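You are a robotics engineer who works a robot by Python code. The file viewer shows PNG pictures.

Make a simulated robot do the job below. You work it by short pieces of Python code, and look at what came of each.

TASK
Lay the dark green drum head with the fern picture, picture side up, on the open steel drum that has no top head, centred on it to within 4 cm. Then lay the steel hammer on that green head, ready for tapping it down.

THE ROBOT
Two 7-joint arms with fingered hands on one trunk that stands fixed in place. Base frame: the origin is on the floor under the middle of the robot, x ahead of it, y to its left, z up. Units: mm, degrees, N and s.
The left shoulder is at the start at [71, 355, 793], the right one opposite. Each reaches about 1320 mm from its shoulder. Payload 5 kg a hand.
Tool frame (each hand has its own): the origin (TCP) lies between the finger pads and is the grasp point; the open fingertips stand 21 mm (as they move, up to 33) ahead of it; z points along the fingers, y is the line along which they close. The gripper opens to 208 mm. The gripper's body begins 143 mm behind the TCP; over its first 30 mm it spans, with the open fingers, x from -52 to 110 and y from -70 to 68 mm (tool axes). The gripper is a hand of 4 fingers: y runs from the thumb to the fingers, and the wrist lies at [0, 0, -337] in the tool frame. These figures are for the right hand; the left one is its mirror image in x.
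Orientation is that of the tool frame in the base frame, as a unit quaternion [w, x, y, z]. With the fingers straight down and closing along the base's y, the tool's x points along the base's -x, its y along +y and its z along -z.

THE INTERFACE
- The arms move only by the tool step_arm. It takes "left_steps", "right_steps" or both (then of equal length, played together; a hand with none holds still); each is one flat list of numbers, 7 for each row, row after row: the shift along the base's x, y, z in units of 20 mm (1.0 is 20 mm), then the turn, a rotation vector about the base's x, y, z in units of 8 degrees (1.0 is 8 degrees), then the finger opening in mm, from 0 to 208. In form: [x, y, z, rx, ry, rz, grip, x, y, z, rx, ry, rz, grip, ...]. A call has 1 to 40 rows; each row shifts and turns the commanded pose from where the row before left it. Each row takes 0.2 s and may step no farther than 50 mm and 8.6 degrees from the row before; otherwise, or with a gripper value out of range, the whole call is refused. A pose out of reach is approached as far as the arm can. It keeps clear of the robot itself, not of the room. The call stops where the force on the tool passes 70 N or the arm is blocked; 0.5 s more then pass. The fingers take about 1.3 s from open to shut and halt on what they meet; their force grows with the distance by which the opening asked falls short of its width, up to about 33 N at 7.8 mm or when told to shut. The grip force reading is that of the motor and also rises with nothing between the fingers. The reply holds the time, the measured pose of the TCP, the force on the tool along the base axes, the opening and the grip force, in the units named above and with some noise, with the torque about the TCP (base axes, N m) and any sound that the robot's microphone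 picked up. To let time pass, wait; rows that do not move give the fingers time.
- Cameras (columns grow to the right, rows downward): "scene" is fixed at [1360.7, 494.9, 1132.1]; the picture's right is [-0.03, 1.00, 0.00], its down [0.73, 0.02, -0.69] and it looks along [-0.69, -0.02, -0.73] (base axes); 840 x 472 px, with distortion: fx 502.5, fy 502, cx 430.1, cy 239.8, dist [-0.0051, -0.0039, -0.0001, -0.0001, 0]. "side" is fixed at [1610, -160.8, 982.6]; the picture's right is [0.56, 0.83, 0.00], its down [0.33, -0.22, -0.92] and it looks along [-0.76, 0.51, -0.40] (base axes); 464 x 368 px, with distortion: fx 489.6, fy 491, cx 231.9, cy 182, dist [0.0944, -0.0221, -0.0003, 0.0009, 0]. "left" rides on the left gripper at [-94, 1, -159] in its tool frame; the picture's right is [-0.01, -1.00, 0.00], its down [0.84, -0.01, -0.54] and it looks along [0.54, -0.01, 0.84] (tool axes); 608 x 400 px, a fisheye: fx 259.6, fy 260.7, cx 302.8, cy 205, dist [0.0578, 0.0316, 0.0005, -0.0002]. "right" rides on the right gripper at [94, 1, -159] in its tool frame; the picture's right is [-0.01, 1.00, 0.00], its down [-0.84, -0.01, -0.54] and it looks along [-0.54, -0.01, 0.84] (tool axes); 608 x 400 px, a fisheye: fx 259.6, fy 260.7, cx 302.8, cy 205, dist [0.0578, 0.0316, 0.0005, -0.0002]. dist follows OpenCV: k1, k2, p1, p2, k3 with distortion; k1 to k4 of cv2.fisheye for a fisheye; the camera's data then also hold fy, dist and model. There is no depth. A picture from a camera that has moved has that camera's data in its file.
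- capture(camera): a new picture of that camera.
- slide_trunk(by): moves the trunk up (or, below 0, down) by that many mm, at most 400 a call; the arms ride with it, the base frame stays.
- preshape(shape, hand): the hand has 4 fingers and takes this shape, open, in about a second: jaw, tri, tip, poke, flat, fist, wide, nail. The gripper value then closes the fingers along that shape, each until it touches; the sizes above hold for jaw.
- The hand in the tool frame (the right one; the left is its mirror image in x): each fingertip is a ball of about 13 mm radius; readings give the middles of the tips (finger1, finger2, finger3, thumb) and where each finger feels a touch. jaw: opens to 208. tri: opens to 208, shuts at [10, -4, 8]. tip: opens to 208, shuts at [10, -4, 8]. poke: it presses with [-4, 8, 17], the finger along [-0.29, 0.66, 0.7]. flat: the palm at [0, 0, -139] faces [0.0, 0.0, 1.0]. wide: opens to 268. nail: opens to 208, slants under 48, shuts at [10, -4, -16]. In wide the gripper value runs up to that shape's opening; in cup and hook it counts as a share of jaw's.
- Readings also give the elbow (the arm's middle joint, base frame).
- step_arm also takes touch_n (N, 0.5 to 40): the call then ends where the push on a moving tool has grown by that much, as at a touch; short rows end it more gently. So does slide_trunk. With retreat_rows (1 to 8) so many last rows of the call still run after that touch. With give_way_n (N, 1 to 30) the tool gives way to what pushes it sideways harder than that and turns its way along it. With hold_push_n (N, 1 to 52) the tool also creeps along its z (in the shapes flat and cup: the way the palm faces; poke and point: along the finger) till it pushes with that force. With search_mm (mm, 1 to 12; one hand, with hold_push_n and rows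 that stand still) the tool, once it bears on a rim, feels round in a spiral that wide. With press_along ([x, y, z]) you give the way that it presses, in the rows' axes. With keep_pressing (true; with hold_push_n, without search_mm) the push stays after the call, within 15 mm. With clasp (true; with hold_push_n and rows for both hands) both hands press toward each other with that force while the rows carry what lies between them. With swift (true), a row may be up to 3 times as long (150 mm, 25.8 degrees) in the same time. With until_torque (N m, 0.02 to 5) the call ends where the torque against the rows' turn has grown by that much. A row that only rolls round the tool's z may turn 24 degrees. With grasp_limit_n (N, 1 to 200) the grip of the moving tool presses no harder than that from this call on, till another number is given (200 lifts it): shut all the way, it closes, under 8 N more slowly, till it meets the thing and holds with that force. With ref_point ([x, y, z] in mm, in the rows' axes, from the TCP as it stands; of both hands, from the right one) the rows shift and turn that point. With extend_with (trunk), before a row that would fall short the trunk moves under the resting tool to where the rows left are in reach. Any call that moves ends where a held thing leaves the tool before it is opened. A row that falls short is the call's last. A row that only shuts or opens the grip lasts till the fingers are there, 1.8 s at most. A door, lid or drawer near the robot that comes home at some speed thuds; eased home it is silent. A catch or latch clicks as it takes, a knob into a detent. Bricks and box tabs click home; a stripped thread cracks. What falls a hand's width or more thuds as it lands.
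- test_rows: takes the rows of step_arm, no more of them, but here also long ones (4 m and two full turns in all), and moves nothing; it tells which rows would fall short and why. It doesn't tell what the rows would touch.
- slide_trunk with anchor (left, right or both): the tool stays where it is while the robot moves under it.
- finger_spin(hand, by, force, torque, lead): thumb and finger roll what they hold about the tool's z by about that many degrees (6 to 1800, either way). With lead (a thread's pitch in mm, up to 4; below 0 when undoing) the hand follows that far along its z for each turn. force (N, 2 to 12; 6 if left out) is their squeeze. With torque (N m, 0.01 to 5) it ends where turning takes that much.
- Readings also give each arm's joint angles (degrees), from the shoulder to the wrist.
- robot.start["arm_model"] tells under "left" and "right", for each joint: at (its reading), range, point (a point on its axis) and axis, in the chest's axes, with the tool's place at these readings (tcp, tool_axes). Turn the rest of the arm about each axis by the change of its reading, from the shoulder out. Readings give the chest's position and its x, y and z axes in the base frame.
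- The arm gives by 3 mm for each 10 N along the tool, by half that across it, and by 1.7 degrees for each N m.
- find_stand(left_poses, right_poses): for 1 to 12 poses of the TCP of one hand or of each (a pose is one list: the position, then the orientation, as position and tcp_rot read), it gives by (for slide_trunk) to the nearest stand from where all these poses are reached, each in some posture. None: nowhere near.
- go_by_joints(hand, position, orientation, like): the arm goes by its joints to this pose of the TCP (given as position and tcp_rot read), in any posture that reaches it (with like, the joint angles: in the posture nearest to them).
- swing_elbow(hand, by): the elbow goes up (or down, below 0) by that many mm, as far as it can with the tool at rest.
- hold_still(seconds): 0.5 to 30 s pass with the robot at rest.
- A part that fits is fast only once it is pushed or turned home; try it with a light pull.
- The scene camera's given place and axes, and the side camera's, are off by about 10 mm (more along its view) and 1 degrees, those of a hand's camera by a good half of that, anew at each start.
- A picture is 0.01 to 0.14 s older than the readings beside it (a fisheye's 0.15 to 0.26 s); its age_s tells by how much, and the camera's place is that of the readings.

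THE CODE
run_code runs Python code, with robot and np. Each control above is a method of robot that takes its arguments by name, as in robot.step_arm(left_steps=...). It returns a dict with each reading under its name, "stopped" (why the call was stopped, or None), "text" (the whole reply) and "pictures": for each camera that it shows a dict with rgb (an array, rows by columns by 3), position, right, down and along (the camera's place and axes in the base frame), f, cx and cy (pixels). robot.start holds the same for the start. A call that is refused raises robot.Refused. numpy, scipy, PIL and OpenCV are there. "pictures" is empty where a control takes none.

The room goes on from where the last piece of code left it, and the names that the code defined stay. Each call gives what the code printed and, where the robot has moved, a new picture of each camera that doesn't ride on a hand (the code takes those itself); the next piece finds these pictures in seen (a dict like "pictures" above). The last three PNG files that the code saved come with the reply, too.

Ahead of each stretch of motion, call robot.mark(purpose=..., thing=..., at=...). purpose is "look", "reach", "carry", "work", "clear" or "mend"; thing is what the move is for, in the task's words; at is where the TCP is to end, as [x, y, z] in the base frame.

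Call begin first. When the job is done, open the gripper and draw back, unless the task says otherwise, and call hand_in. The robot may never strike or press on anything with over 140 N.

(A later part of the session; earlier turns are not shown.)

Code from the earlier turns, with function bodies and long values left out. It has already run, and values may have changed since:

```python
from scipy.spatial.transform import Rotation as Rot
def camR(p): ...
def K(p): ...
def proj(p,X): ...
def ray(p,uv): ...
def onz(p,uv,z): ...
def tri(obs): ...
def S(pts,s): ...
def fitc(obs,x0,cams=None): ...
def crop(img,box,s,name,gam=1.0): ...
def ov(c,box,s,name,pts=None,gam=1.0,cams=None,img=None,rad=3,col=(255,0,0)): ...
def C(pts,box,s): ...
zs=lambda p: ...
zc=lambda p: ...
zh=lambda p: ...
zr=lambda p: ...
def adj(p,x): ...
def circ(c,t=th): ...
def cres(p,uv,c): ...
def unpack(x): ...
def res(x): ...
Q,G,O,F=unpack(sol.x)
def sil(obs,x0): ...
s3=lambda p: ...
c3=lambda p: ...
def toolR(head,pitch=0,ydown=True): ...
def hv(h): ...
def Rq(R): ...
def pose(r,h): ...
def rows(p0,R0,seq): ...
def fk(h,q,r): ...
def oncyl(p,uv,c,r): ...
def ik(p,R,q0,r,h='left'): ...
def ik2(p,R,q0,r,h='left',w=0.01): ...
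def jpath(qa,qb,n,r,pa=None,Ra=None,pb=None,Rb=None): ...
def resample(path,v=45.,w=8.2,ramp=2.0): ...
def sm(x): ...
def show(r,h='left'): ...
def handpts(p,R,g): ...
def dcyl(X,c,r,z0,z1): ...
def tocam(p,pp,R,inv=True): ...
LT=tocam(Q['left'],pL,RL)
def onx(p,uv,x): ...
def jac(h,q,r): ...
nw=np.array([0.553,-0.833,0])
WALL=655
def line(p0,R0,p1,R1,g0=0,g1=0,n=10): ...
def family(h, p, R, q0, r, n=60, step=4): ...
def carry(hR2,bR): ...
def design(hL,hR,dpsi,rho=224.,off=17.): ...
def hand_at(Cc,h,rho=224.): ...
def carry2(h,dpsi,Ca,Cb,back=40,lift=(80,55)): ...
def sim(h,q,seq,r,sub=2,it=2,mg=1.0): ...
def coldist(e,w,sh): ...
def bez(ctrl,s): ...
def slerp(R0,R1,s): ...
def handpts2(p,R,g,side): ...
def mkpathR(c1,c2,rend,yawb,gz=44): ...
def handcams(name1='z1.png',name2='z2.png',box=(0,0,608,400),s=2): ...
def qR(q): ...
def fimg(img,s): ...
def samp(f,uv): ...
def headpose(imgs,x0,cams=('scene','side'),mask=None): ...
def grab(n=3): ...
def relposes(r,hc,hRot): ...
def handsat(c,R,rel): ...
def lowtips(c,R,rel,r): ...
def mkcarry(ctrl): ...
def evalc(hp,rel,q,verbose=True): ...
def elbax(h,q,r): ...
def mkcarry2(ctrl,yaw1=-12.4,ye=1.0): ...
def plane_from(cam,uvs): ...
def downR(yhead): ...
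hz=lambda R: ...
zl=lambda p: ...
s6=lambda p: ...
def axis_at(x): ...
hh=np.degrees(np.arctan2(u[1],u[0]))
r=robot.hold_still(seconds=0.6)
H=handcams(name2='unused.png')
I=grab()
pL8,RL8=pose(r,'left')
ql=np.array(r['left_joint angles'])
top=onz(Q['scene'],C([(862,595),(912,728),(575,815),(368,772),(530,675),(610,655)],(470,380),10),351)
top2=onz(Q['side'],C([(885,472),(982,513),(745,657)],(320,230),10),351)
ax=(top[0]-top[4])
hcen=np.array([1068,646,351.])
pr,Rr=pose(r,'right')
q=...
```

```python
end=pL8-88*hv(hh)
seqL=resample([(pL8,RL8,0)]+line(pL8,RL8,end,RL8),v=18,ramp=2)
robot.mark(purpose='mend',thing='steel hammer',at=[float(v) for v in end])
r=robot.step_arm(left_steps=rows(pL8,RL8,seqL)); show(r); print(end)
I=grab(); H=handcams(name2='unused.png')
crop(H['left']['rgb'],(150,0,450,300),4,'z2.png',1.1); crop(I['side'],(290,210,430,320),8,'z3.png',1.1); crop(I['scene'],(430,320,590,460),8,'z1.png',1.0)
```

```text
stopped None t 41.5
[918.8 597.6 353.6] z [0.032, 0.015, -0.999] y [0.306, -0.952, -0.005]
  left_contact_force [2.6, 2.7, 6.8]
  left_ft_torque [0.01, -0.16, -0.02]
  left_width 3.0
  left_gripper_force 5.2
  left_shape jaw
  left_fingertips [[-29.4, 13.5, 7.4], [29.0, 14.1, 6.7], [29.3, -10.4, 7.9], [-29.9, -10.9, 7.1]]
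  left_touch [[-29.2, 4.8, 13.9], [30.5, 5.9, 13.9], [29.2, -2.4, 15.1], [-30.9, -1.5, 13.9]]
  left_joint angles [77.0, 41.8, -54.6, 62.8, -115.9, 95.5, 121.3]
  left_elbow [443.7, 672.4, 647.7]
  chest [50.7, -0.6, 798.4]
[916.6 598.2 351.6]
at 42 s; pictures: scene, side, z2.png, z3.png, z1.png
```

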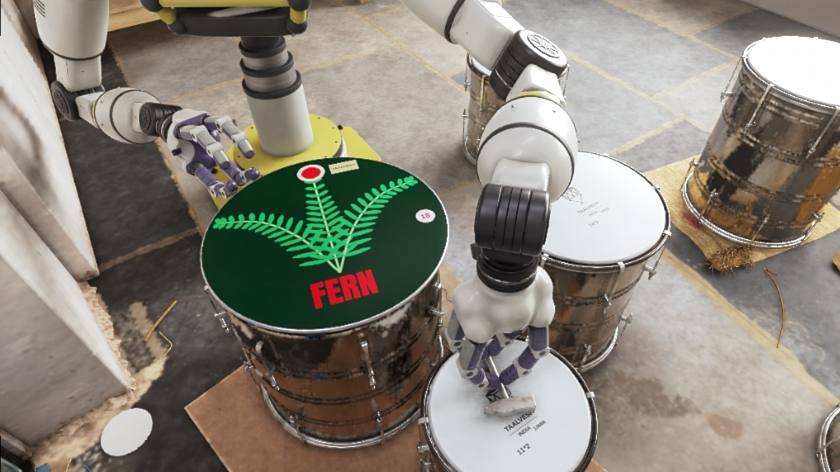

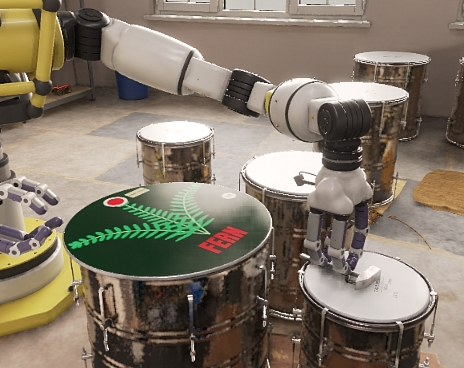

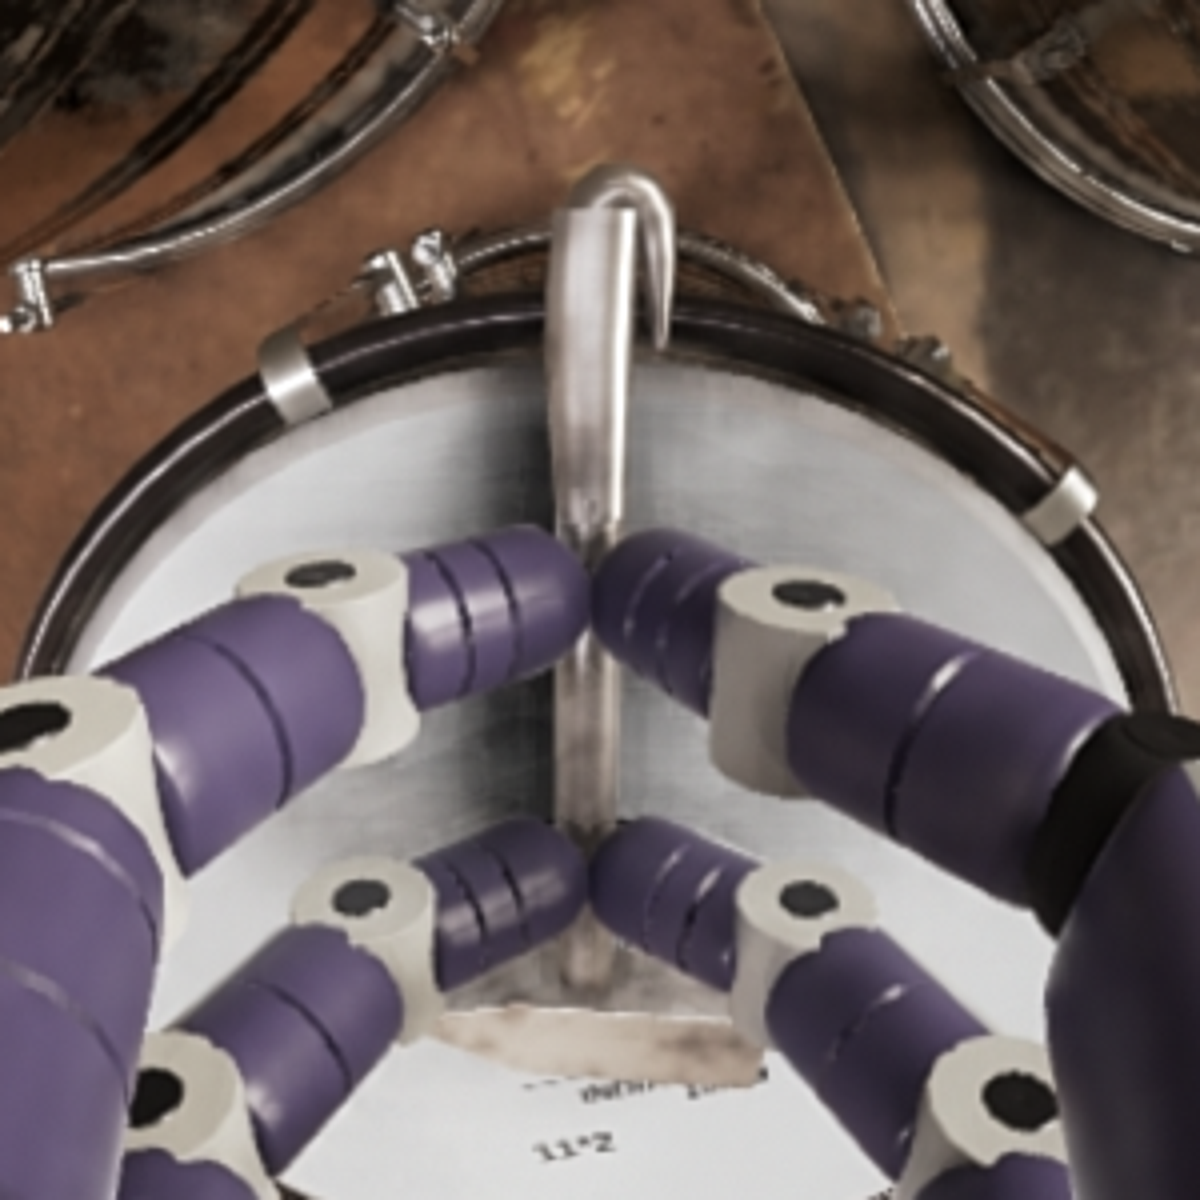

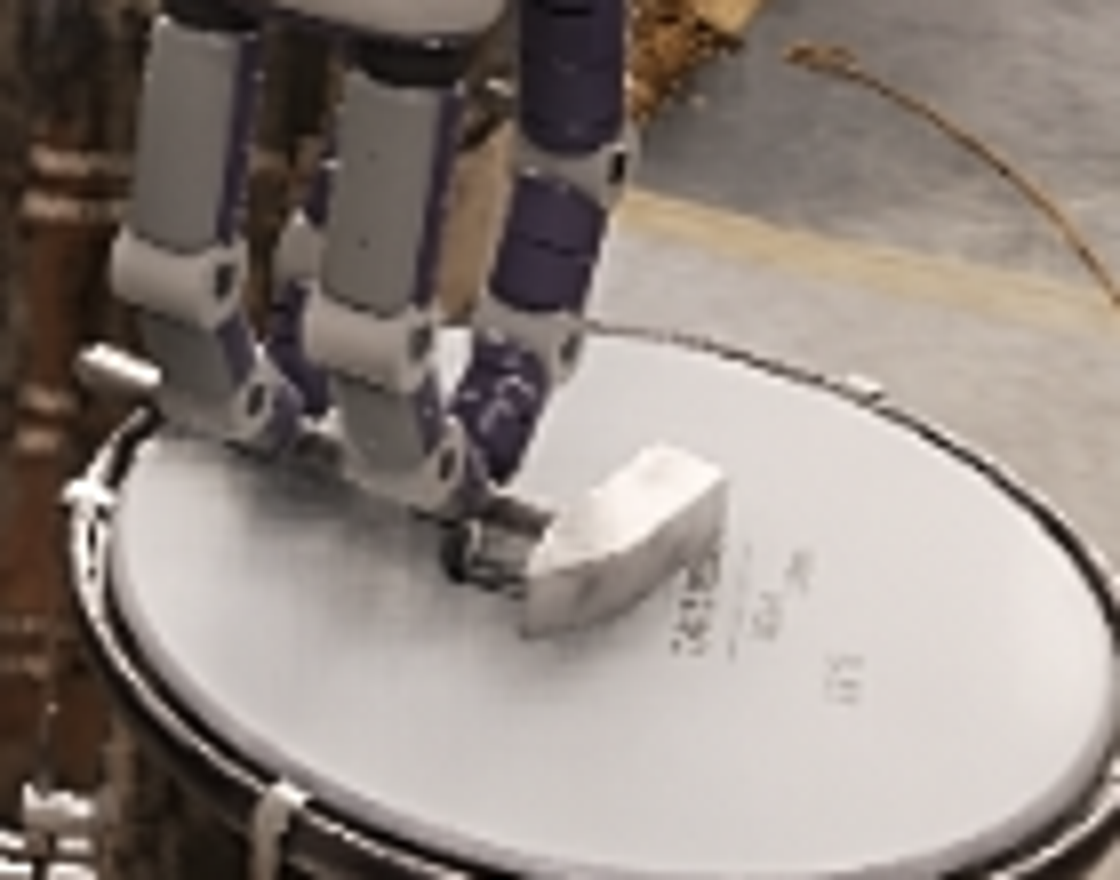

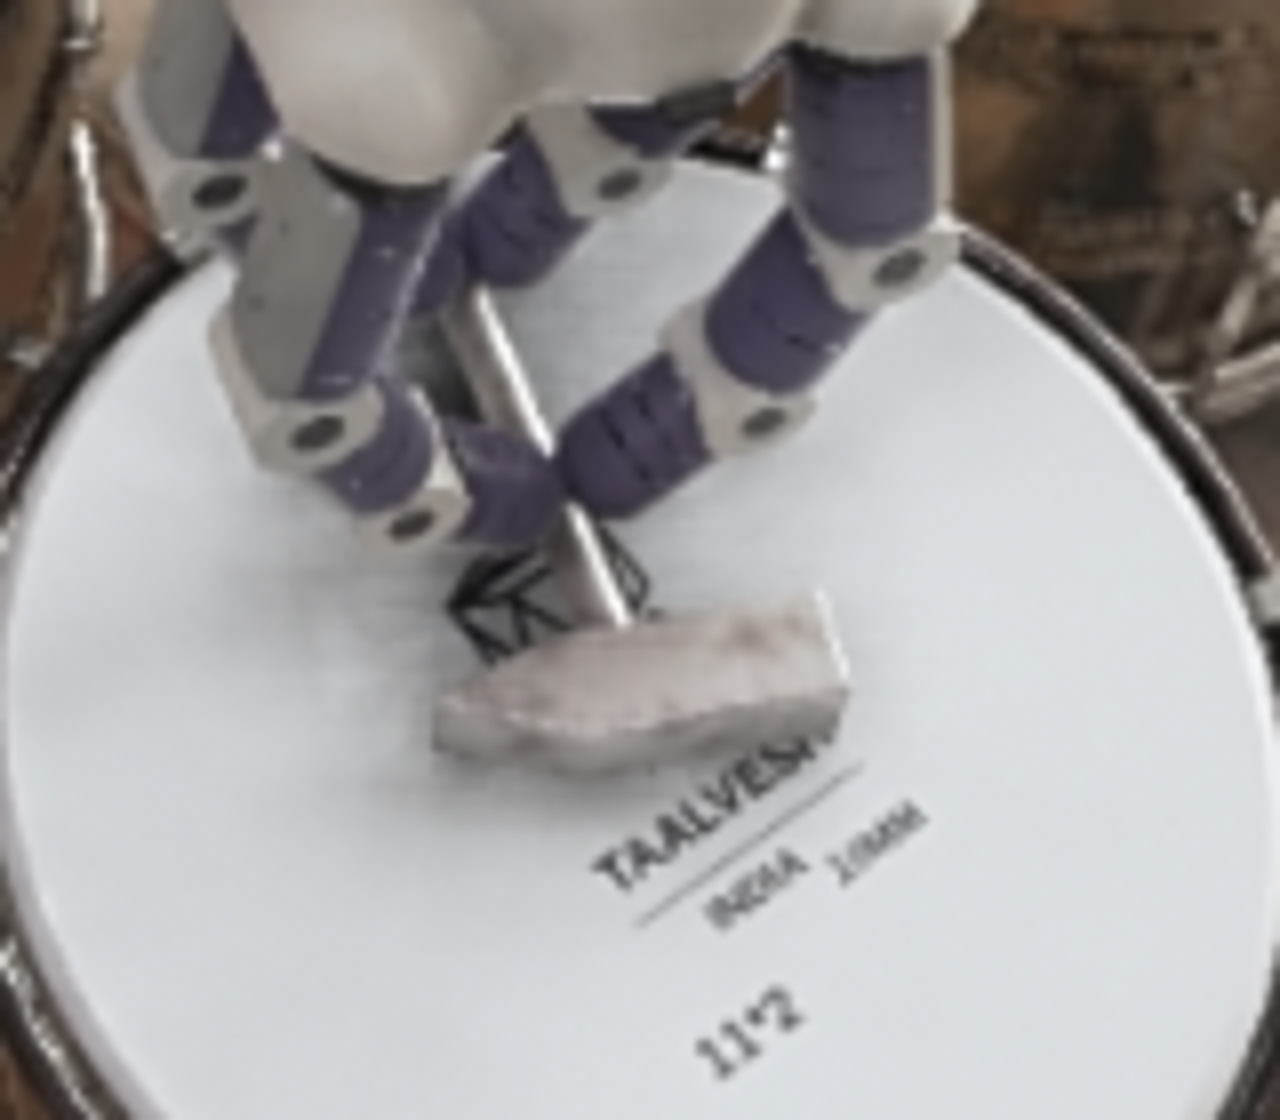

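```python
pL9,RL9=pose(r,'left'); cL=tocam(LT,pL9,RL9,False); ql=np.array(r['left_joint angles'])
c8=lambda p:C(p,(430,320),8); s8=lambda p:C(p,(290,210),8)
K1=tri([(Q['scene'],c8((822,592))),(Q['side'],s8((660,443))),(cL,zl((770,1017)))]); K2=tri([(Q['scene'],c8((850,690))),(Q['side'],s8((728,472))),(cL,zl((762,1087)))]); K3=tri([(Q['scene'],c8((437,710))),(Q['side'],s8((531,572)))])
print(K1,K2,K3)
fm=(K1[0]+K2[0])/2; la=fm-K3[0]; Lh=np.linalg.norm(la[:2]); la[2]=0; la/=np.linalg.norm(la); hdg=np.degrees(np.arctan2(la[1],la[0])); print(Lh,hdg)
neck=onz(cL,zl((592,975)),338)[0]; print('handle at',(fm-neck)@la)
pg=fm-((fm-neck)@la-4.5)*la; pg[2]=351.; Rh=downR(hdg+90); print(pg,Rh.as_matrix().round(2).tolist())
up=pL9+[0,0,36]
path_=[(pL9,RL9,20)]
for s in np.linspace(0,1,61)[1:]:
    p=bez([pL9,pL9+[0,0,45],pL9+[0,0,55],pg+[0,0,55],pg+[0,0,52],pg+[0,0,10]],s)
    path_.append((p,slerp(RL9,Rh,np.clip((s-.12)/.72,0,1)),20+30*sm(s/.5)))
seqL=resample(path_,v=20,w=8.2,ramp=1.5)
for s in seqL:
    y=s[2]/2+13; T=s[1].apply([[a,b*y,8] for a in(-29,29) for b in(-1,1)])+s[0]
    # distance of tip middles to the hammer head box and the handle
    d=T-np.r_[fm[:2],0]; a=d@la; b=d@np.cross(la,[0,0,1]); dh=np.sqrt(np.maximum(np.abs(a+44)-44,0)**2+np.maximum(np.abs(b)-11,0)**2+np.maximum(T[:,2]-351,0)**2)
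    dl=np.where(b<0,np.hypot(a+(fm-neck)@la,T[:,2]-336)-7,99)
    print(s[0].round(),round(s[2]),dh.min().round(),dl.min().round())
rr=[0,0,0,0,0,0,20]+rows(pL9,RL9,seqL); print(robot.test_rows(left_steps=rr)['text'].split('\n')[0],sim('left',ql,seqL,r)[-1][:2])
```

```text
(array([972.5, 657.1, 347.4]), [array([ 0. , -0.1]), array([-0.4,  0.4]), array([0.7, 1.1])]) (array([993.5, 661.9, 348. ]), [array([ 1.2, -0.5]), array([-0.2,  0.2]), array([-1.7, -0.1])]) (array([1001.3,  574.3,  352.2]), [array([-0. , -0.1]), array([0.1, 0. ])])
87.2000538725716 102.09735259997143
handle at 41.063296959540025
[990.7 623.8 351. ] [[0.21, -0.98, 0.0], [-0.98, -0.21, -0.0], [0.0, 0.0, -1.0]]
[919. 598. 360.] 20 33.0 14.0
[920. 598. 377.] 25 38.0 30.0
[922. 599. 385.] 30 41.0 40.0
[926. 600. 391.] 35 40.0 45.0
[931. 602. 396.] 40 40.0 48.0
[938. 604. 399.] 45 41.0 51.0
[945. 607. 401.] 48 43.0 51.0
[952. 610. 402.] 50 44.0 51.0
[960. 613. 402.] 50 44.0 50.0
[968. 616. 401.] 50 42.0 50.0
[975. 618. 399.] 50 40.0 49.0
[981. 620. 396.] 50 38.0 49.0
[985. 622. 392.] 50 37.0 48.0
[988. 623. 386.] 50 36.0 42.0
[991. 624. 367.] 50 28.0 27.0
[991. 624. 361.] 50 27.0 23.0
every row is in reach (array([  88.9,   29.9,  -64.1,   31.4, -112.3,   90.4,   11. ]), array([520.9, 580.1, 709. ]))
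at 42 s; pictures: scene, side
```

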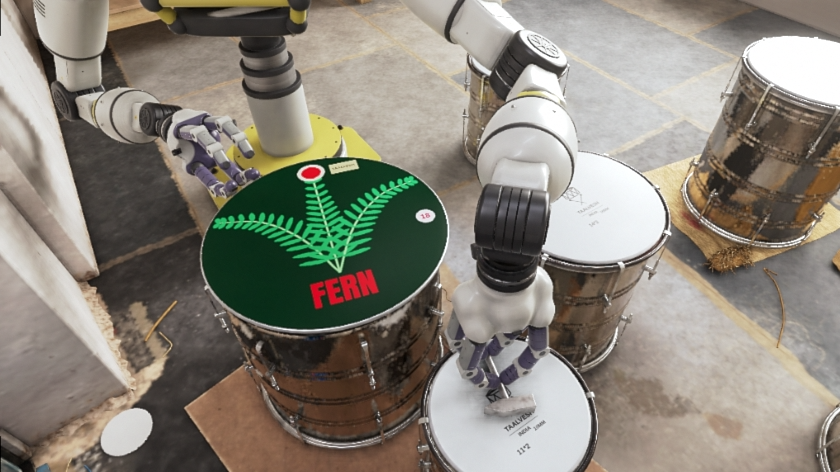

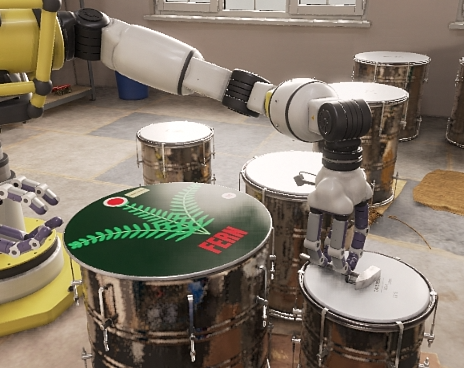

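```python
pg=fm-39*la; pg[2]=351.; Rh=downR(103+90)
path_=[(pL9,RL9,20)]
for s in np.linspace(0,1,61)[1:]:
    p=bez([pL9,pL9+[0,0,40],pL9+[0,0,48],pg+[0,0,48],pg+[0,0,45],pg+[0,0,9]],s)
    path_.append((p,slerp(RL9,Rh,np.clip((s-.12)/.72,0,1)),20+28*sm(s/.5)))
seqL=resample(path_,v=18,w=8.2,ramp=1.5)
robot.mark(purpose='reach',thing='steel hammer',at=[float(v) for v in pg])
r=robot.step_arm(left_steps=[0,0,0,0,0,0,20]+rows(pL9,RL9,seqL)); show(r); print(pg)
I=grab(); H=handcams(name2='unused.png')
crop(H['left']['rgb'],(150,50,450,350),4,'z2.png',1.1); crop(I['side'],(290,210,430,320),8,'z3.png',1.1); crop(I['scene'],(430,320,590,460),8,'z1.png',1.0)
```

```text
stopped None t 46.9
[988.7 621.  355.9] z [-0.004, 0.011, -1.0] y [-0.975, -0.222, 0.002]
  left_contact_force [0.4, 0.1, -0.5]
  left_ft_torque [-0.03, 0.01, 0.01]
  left_width 47.0
  left_gripper_force 0.0
  left_shape jaw
  left_fingertips [[-28.9, 35.9, 9.0], [29.1, 36.9, 9.2], [29.4, -36.1, 9.1], [-30.3, -37.2, 7.3]]
  left_joint angles [88.6, 30.4, -65.0, 33.1, -112.0, 90.5, 13.0]
  left_elbow [517.7, 581.7, 707.7]
  chest [50.9, -0.5, 798.3]
[991.2 621.4 351. ]
at 47 s; pictures: scene, side, z2.png, z3.png, z1.png
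```

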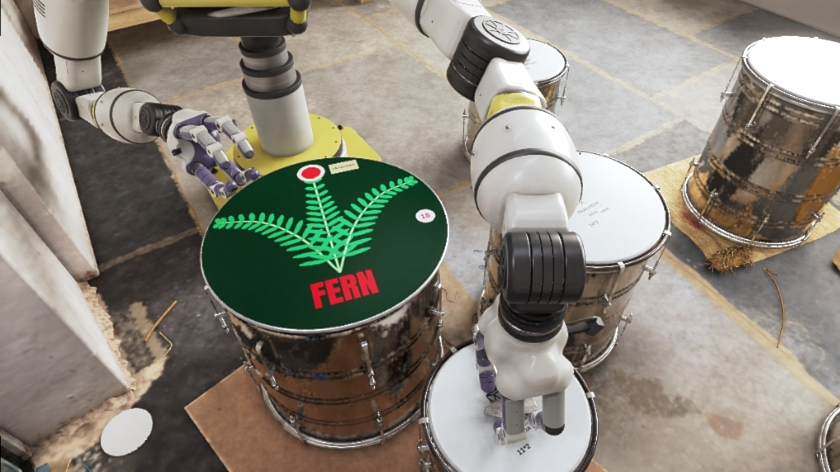

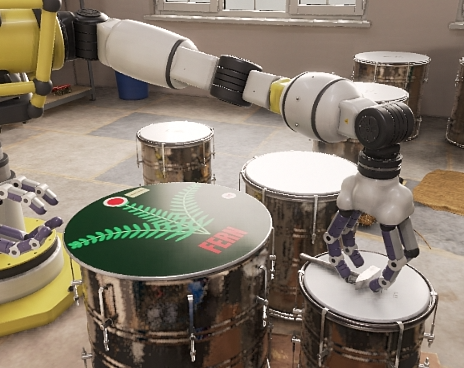

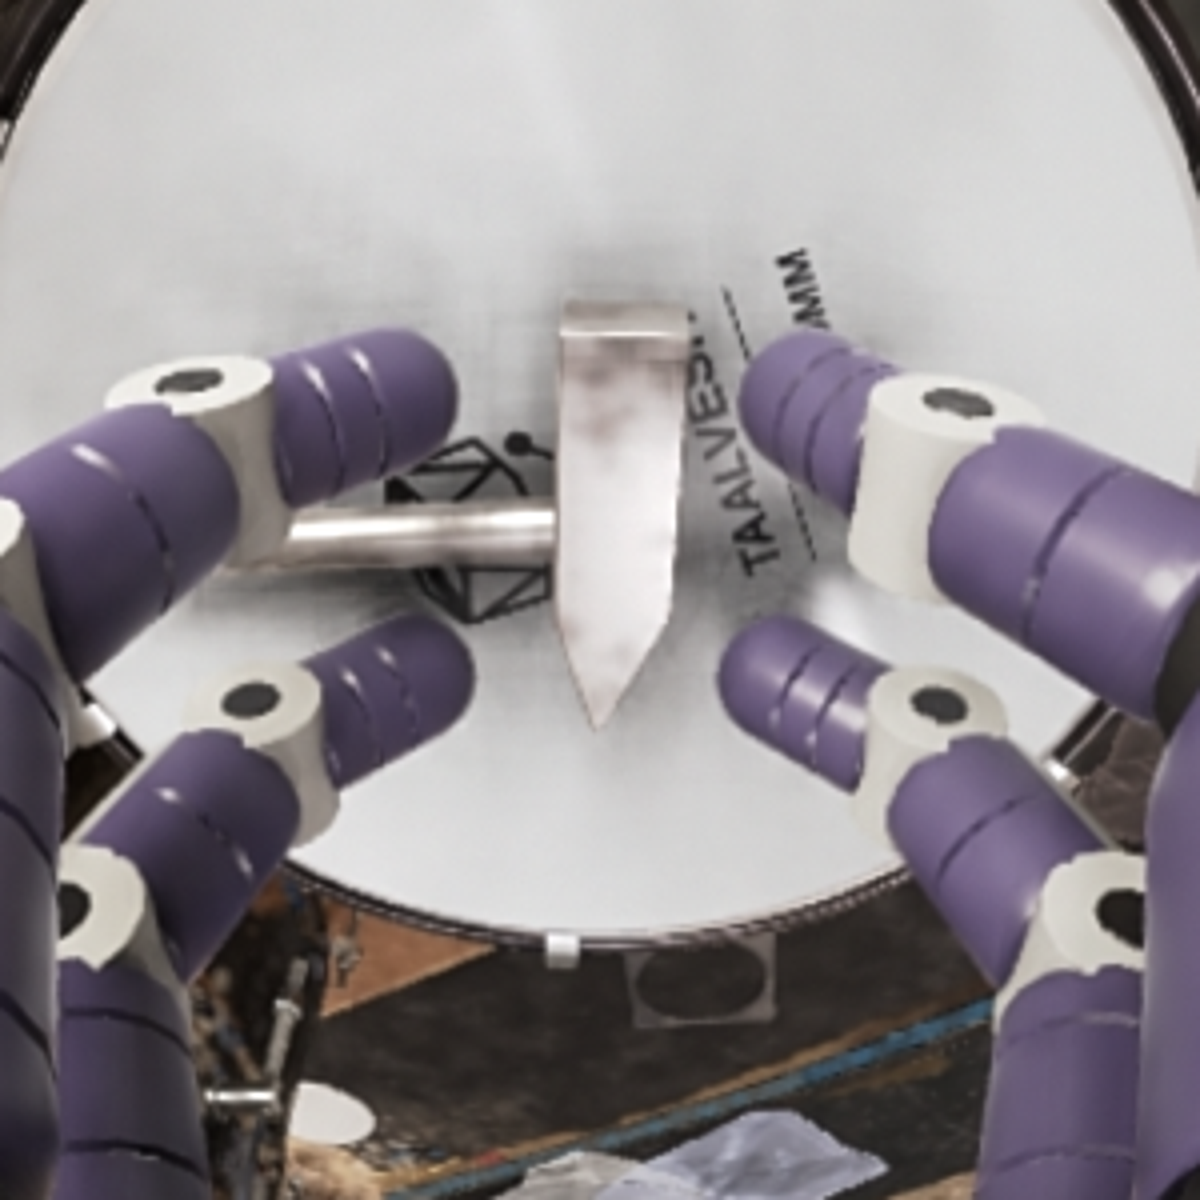

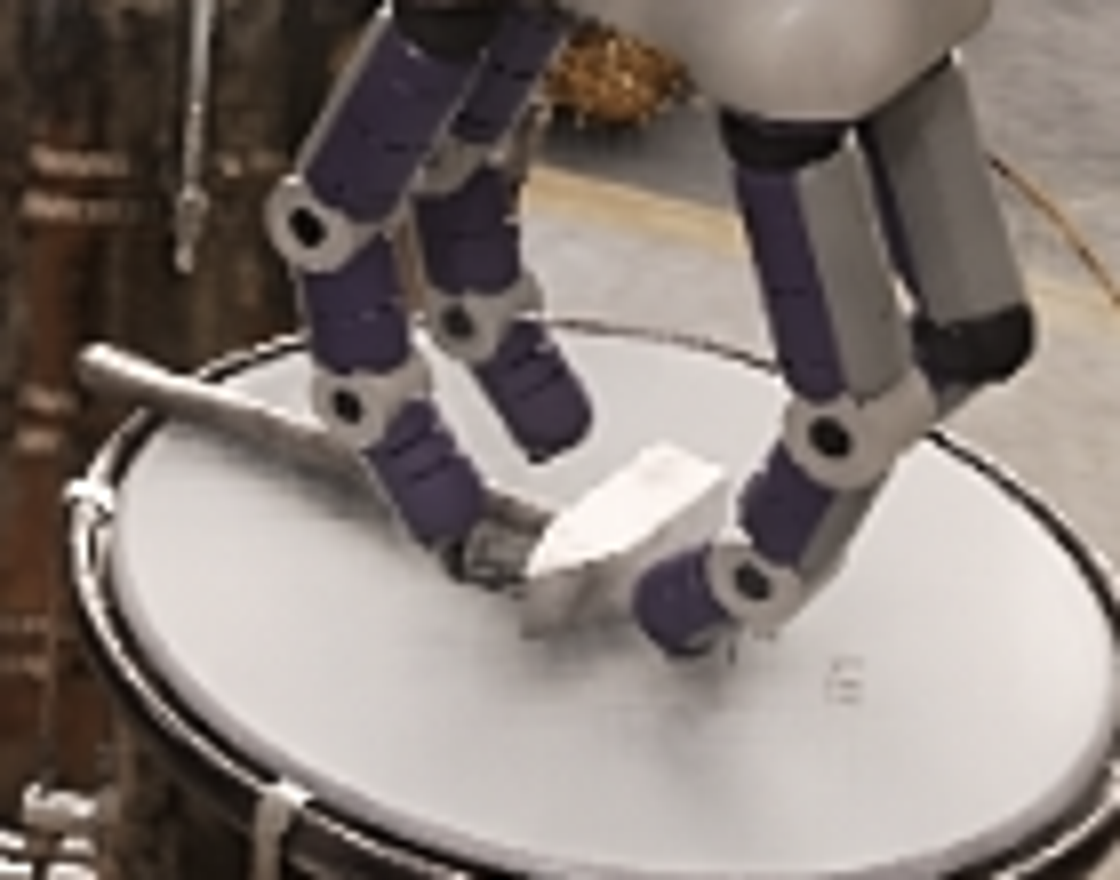

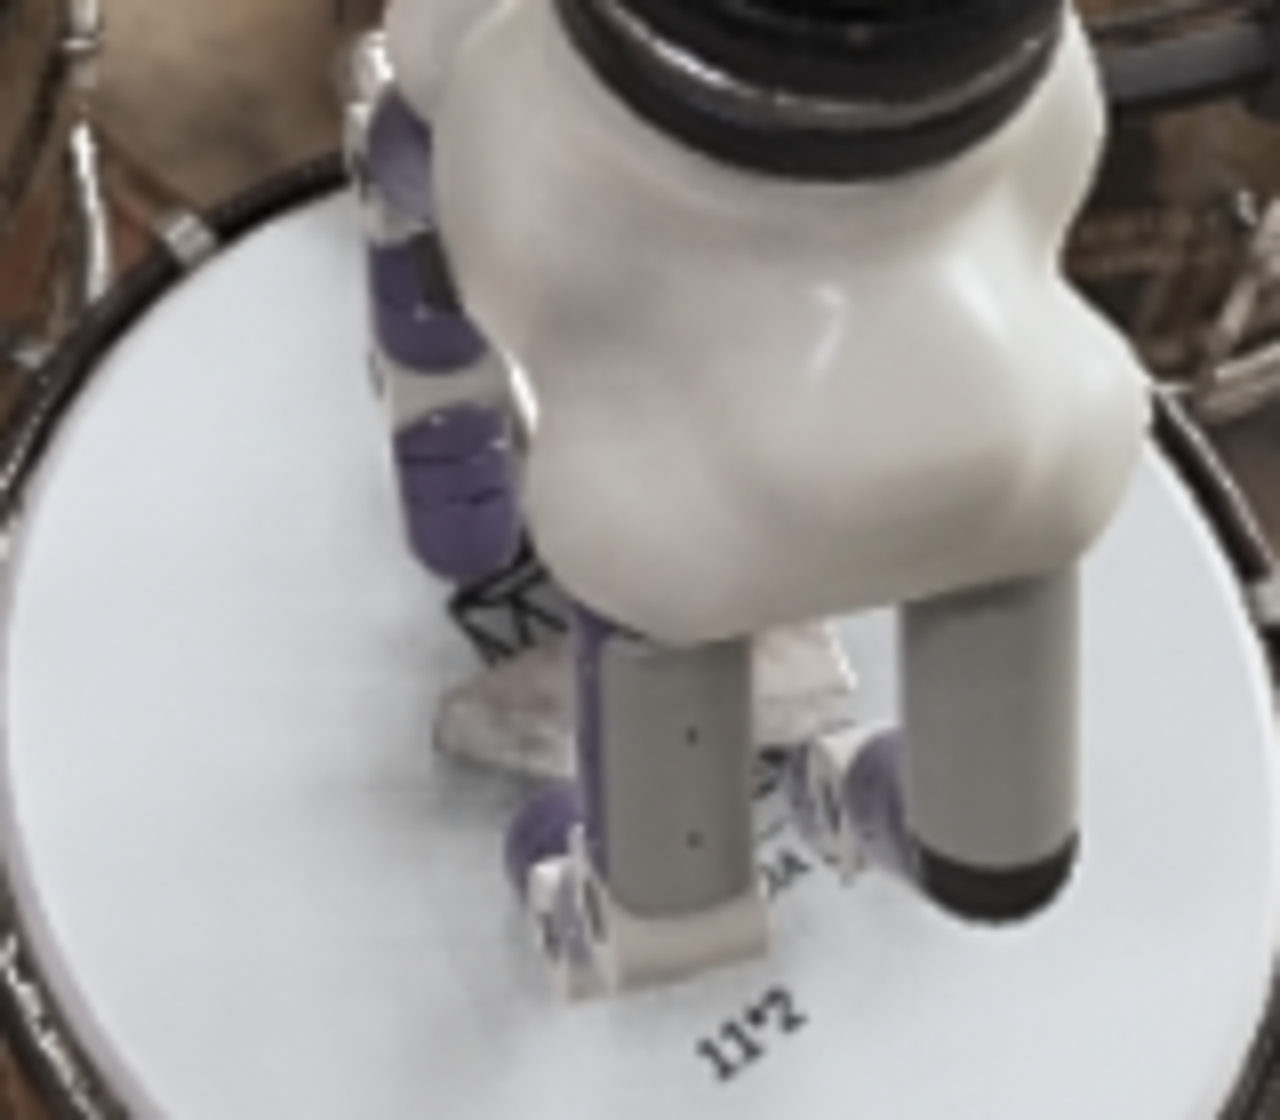

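```python
robot.mark(purpose='reach',thing='steel hammer',at=[991.,623.5,351.])
stp=sum([[a/20,b/20,-d/20,0,0,0,48] for a,b,d in ((1.3,1.3,2),(1.2,1.2,2),(0,0,1.5),(0,0,1))],[])
r=robot.step_arm(left_steps=stp,touch_n=2); show(r)
r=robot.step_arm(left_steps=[0,0,0,0,0,0,0]*3); show(r)
I=grab(); H=handcams(name2='unused.png')
crop(H['left']['rgb'],(150,50,450,350),4,'z2.png',1.1); crop(I['side'],(290,210,430,320),8,'z3.png',1.1); crop(I['scene'],(430,320,590,460),8,'z1.png',1.0)
```

```text
stopped None t 48.0
[992.8 624.  351.4] z [-0.005, 0.009, -1.0] y [-0.975, -0.223, 0.003]
  left_contact_force [0.2, -0.3, -0.3]
  left_ft_torque [0.06, 0.02, -0.01]
  left_width 47.0
  left_gripper_force 0.0
  left_shape jaw
  left_fingertips [[-28.9, 35.9, 9.0], [29.1, 36.9, 9.2], [29.4, -36.1, 9.1], [-30.3, -37.2, 7.3]]
  left_joint angles [88.8, 29.5, -65.1, 30.7, -112.0, 89.7, 11.7]
  left_elbow [523.9, 576.4, 709.1]
  chest [50.8, -0.5, 798.3]
stopped None t 50.6
[990.6 624.1 352.1] z [-0.003, 0.01, -1.0] y [-0.975, -0.221, 0.0]
  left_contact_force [-0.1, -0.8, 0.9]
  left_mean force [-0.05, 0.09, 0.06]
  left_ft_torque [0.02, -0.08, -0.01]
  left_width 16.4
  left_gripper_force 32.4
  left_shape jaw
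  left_fingertips [[-29.4, 21.5, 8.3], [29.3, 18.9, 7.3], [29.4, -16.3, 8.0], [-30.7, -20.8, 8.2]]
  left_touch [[-29.2, 10.6, 7.4], [26.5, 10.5, 6.5], [26.3, -8.1, 8.4], [-29.7, -12.5, 8.0]]
  left_joint angles [88.7, 29.6, -65.1, 31.1, -112.1, 89.7, 11.9]
  left_elbow [523.2, 577.1, 707.5]
  chest [51.0, -0.4, 798.3]
at 51 s; pictures: scene, side, z2.png, z3.png, z1.png
```

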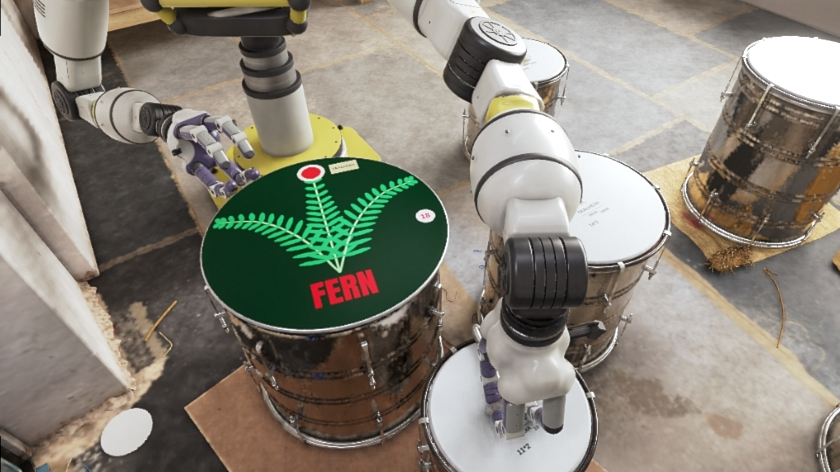

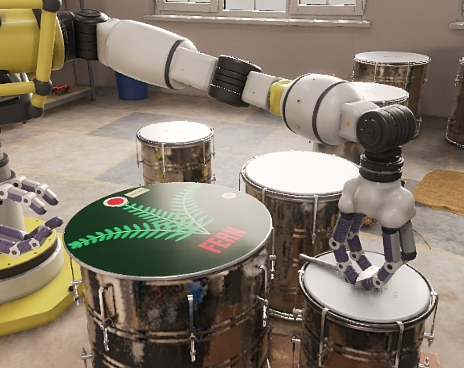

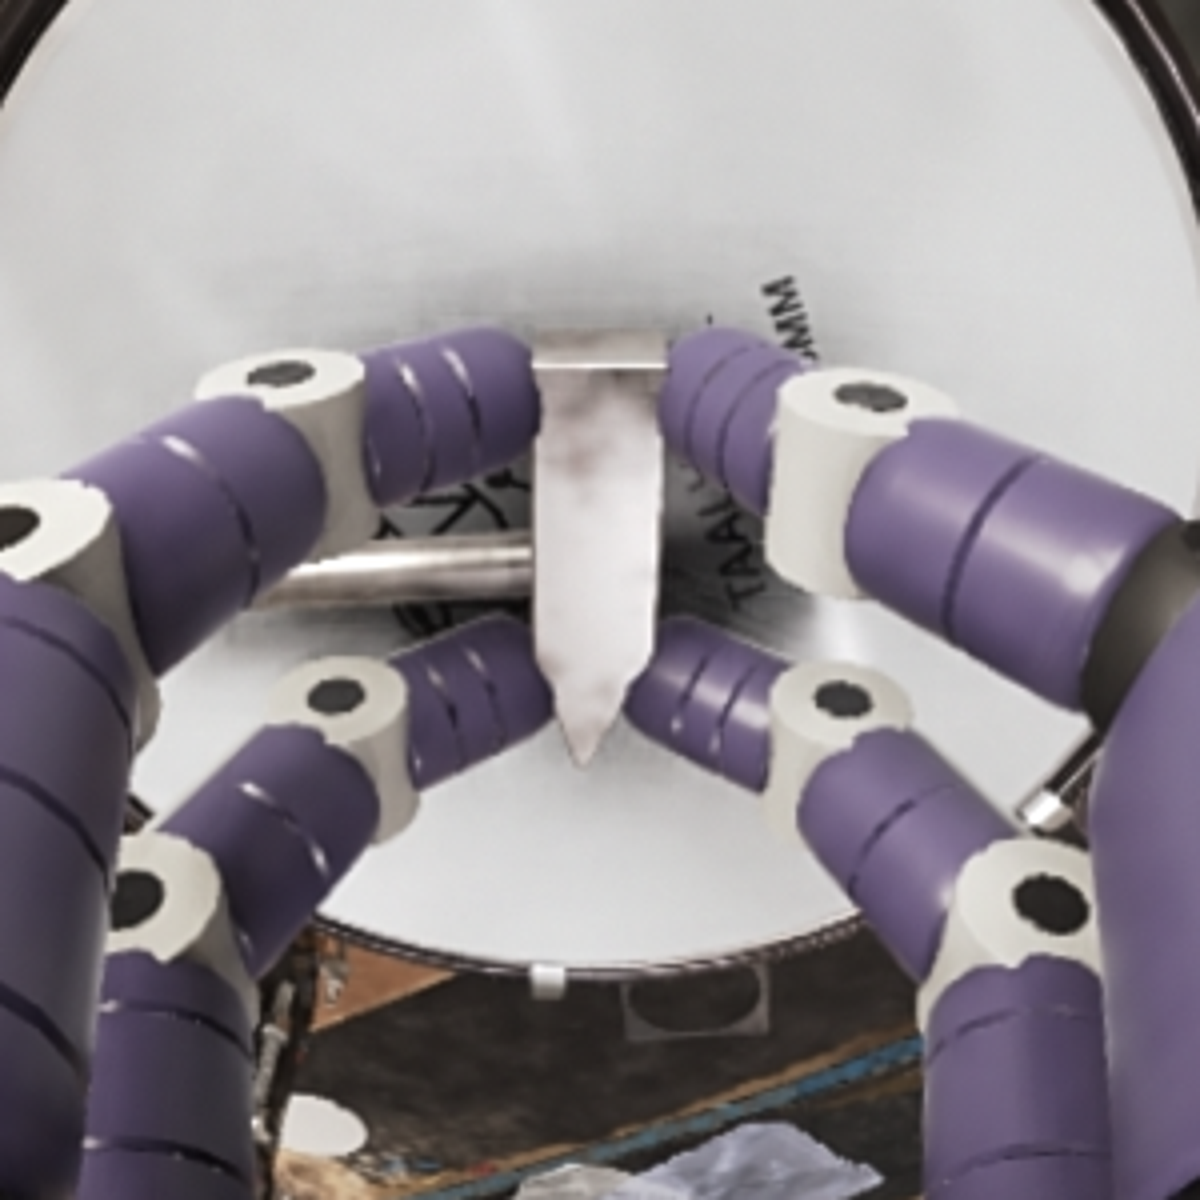

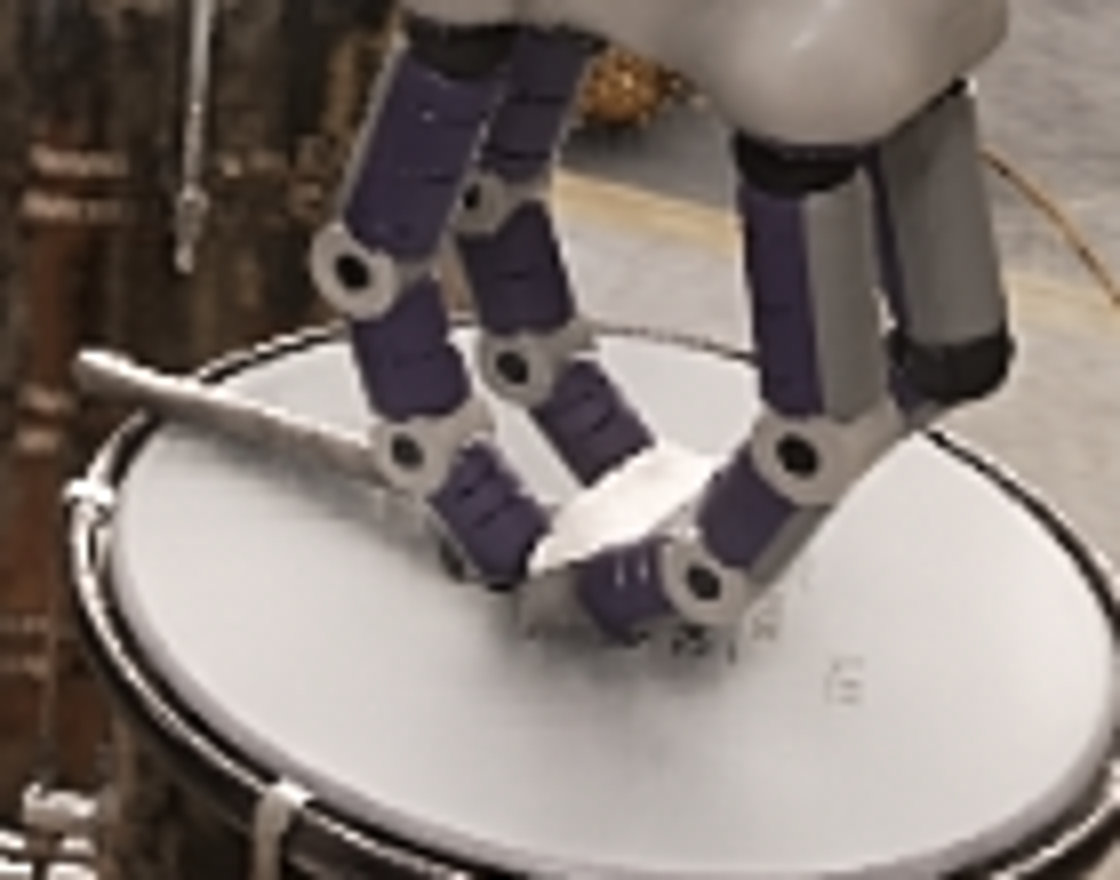

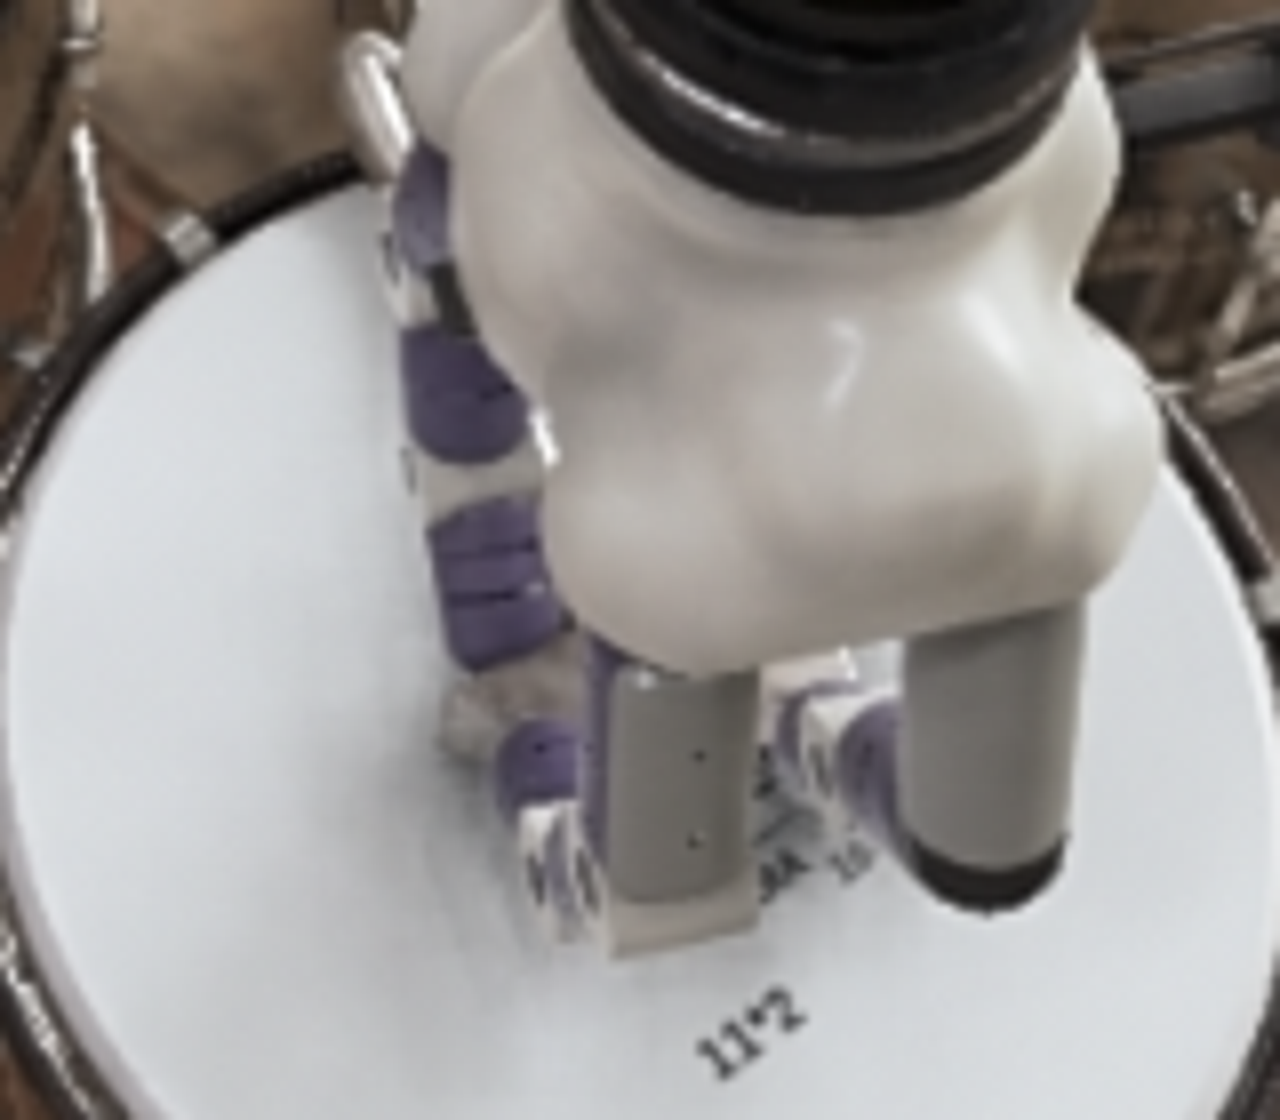

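```python
robot.mark(purpose='carry',thing='steel hammer',at=[991.,624.,382.])
r=robot.step_arm(left_steps=sum([[0,0,d/20,0,0,0,0] for d in (4,8,10,8)],[])); show(r)
I=grab(); H=handcams(name2='unused.png')
crop(H['left']['rgb'],(100,50,450,350),4,'z2.png',1.1); crop(I['side'],(290,200,430,320),8,'z3.png',1.1); crop(I['scene'],(430,290,590,460),7,'z1.png',1.0)
```

```text
stopped None t 51.9
[991.6 623.  382. ] z [-0.001, 0.006, -1.0] y [-0.975, -0.222, -0.001]
  left_contact_force [-0.9, 0.5, -3.2]
  left_ft_torque [0.02, -0.15, 0.03]
  left_width 16.4
  left_gripper_force 33.5
  left_shape jaw
  left_fingertips [[-29.4, 21.5, 8.3], [29.3, 18.9, 7.3], [28.2, -16.0, 7.0], [-30.7, -20.8, 8.2]]
  left_touch [[-29.0, 10.8, 8.7], [26.8, 9.7, 6.8], [26.2, -7.7, 8.1], [-29.1, -11.6, 7.4]]
  left_joint angles [90.3, 30.2, -65.1, 32.0, -111.7, 91.8, 12.2]
  left_elbow [522.4, 584.0, 721.7]
  chest [51.0, -0.4, 798.3]
at 52 s; pictures: scene, side, z2.png, z3.png, z1.png
```

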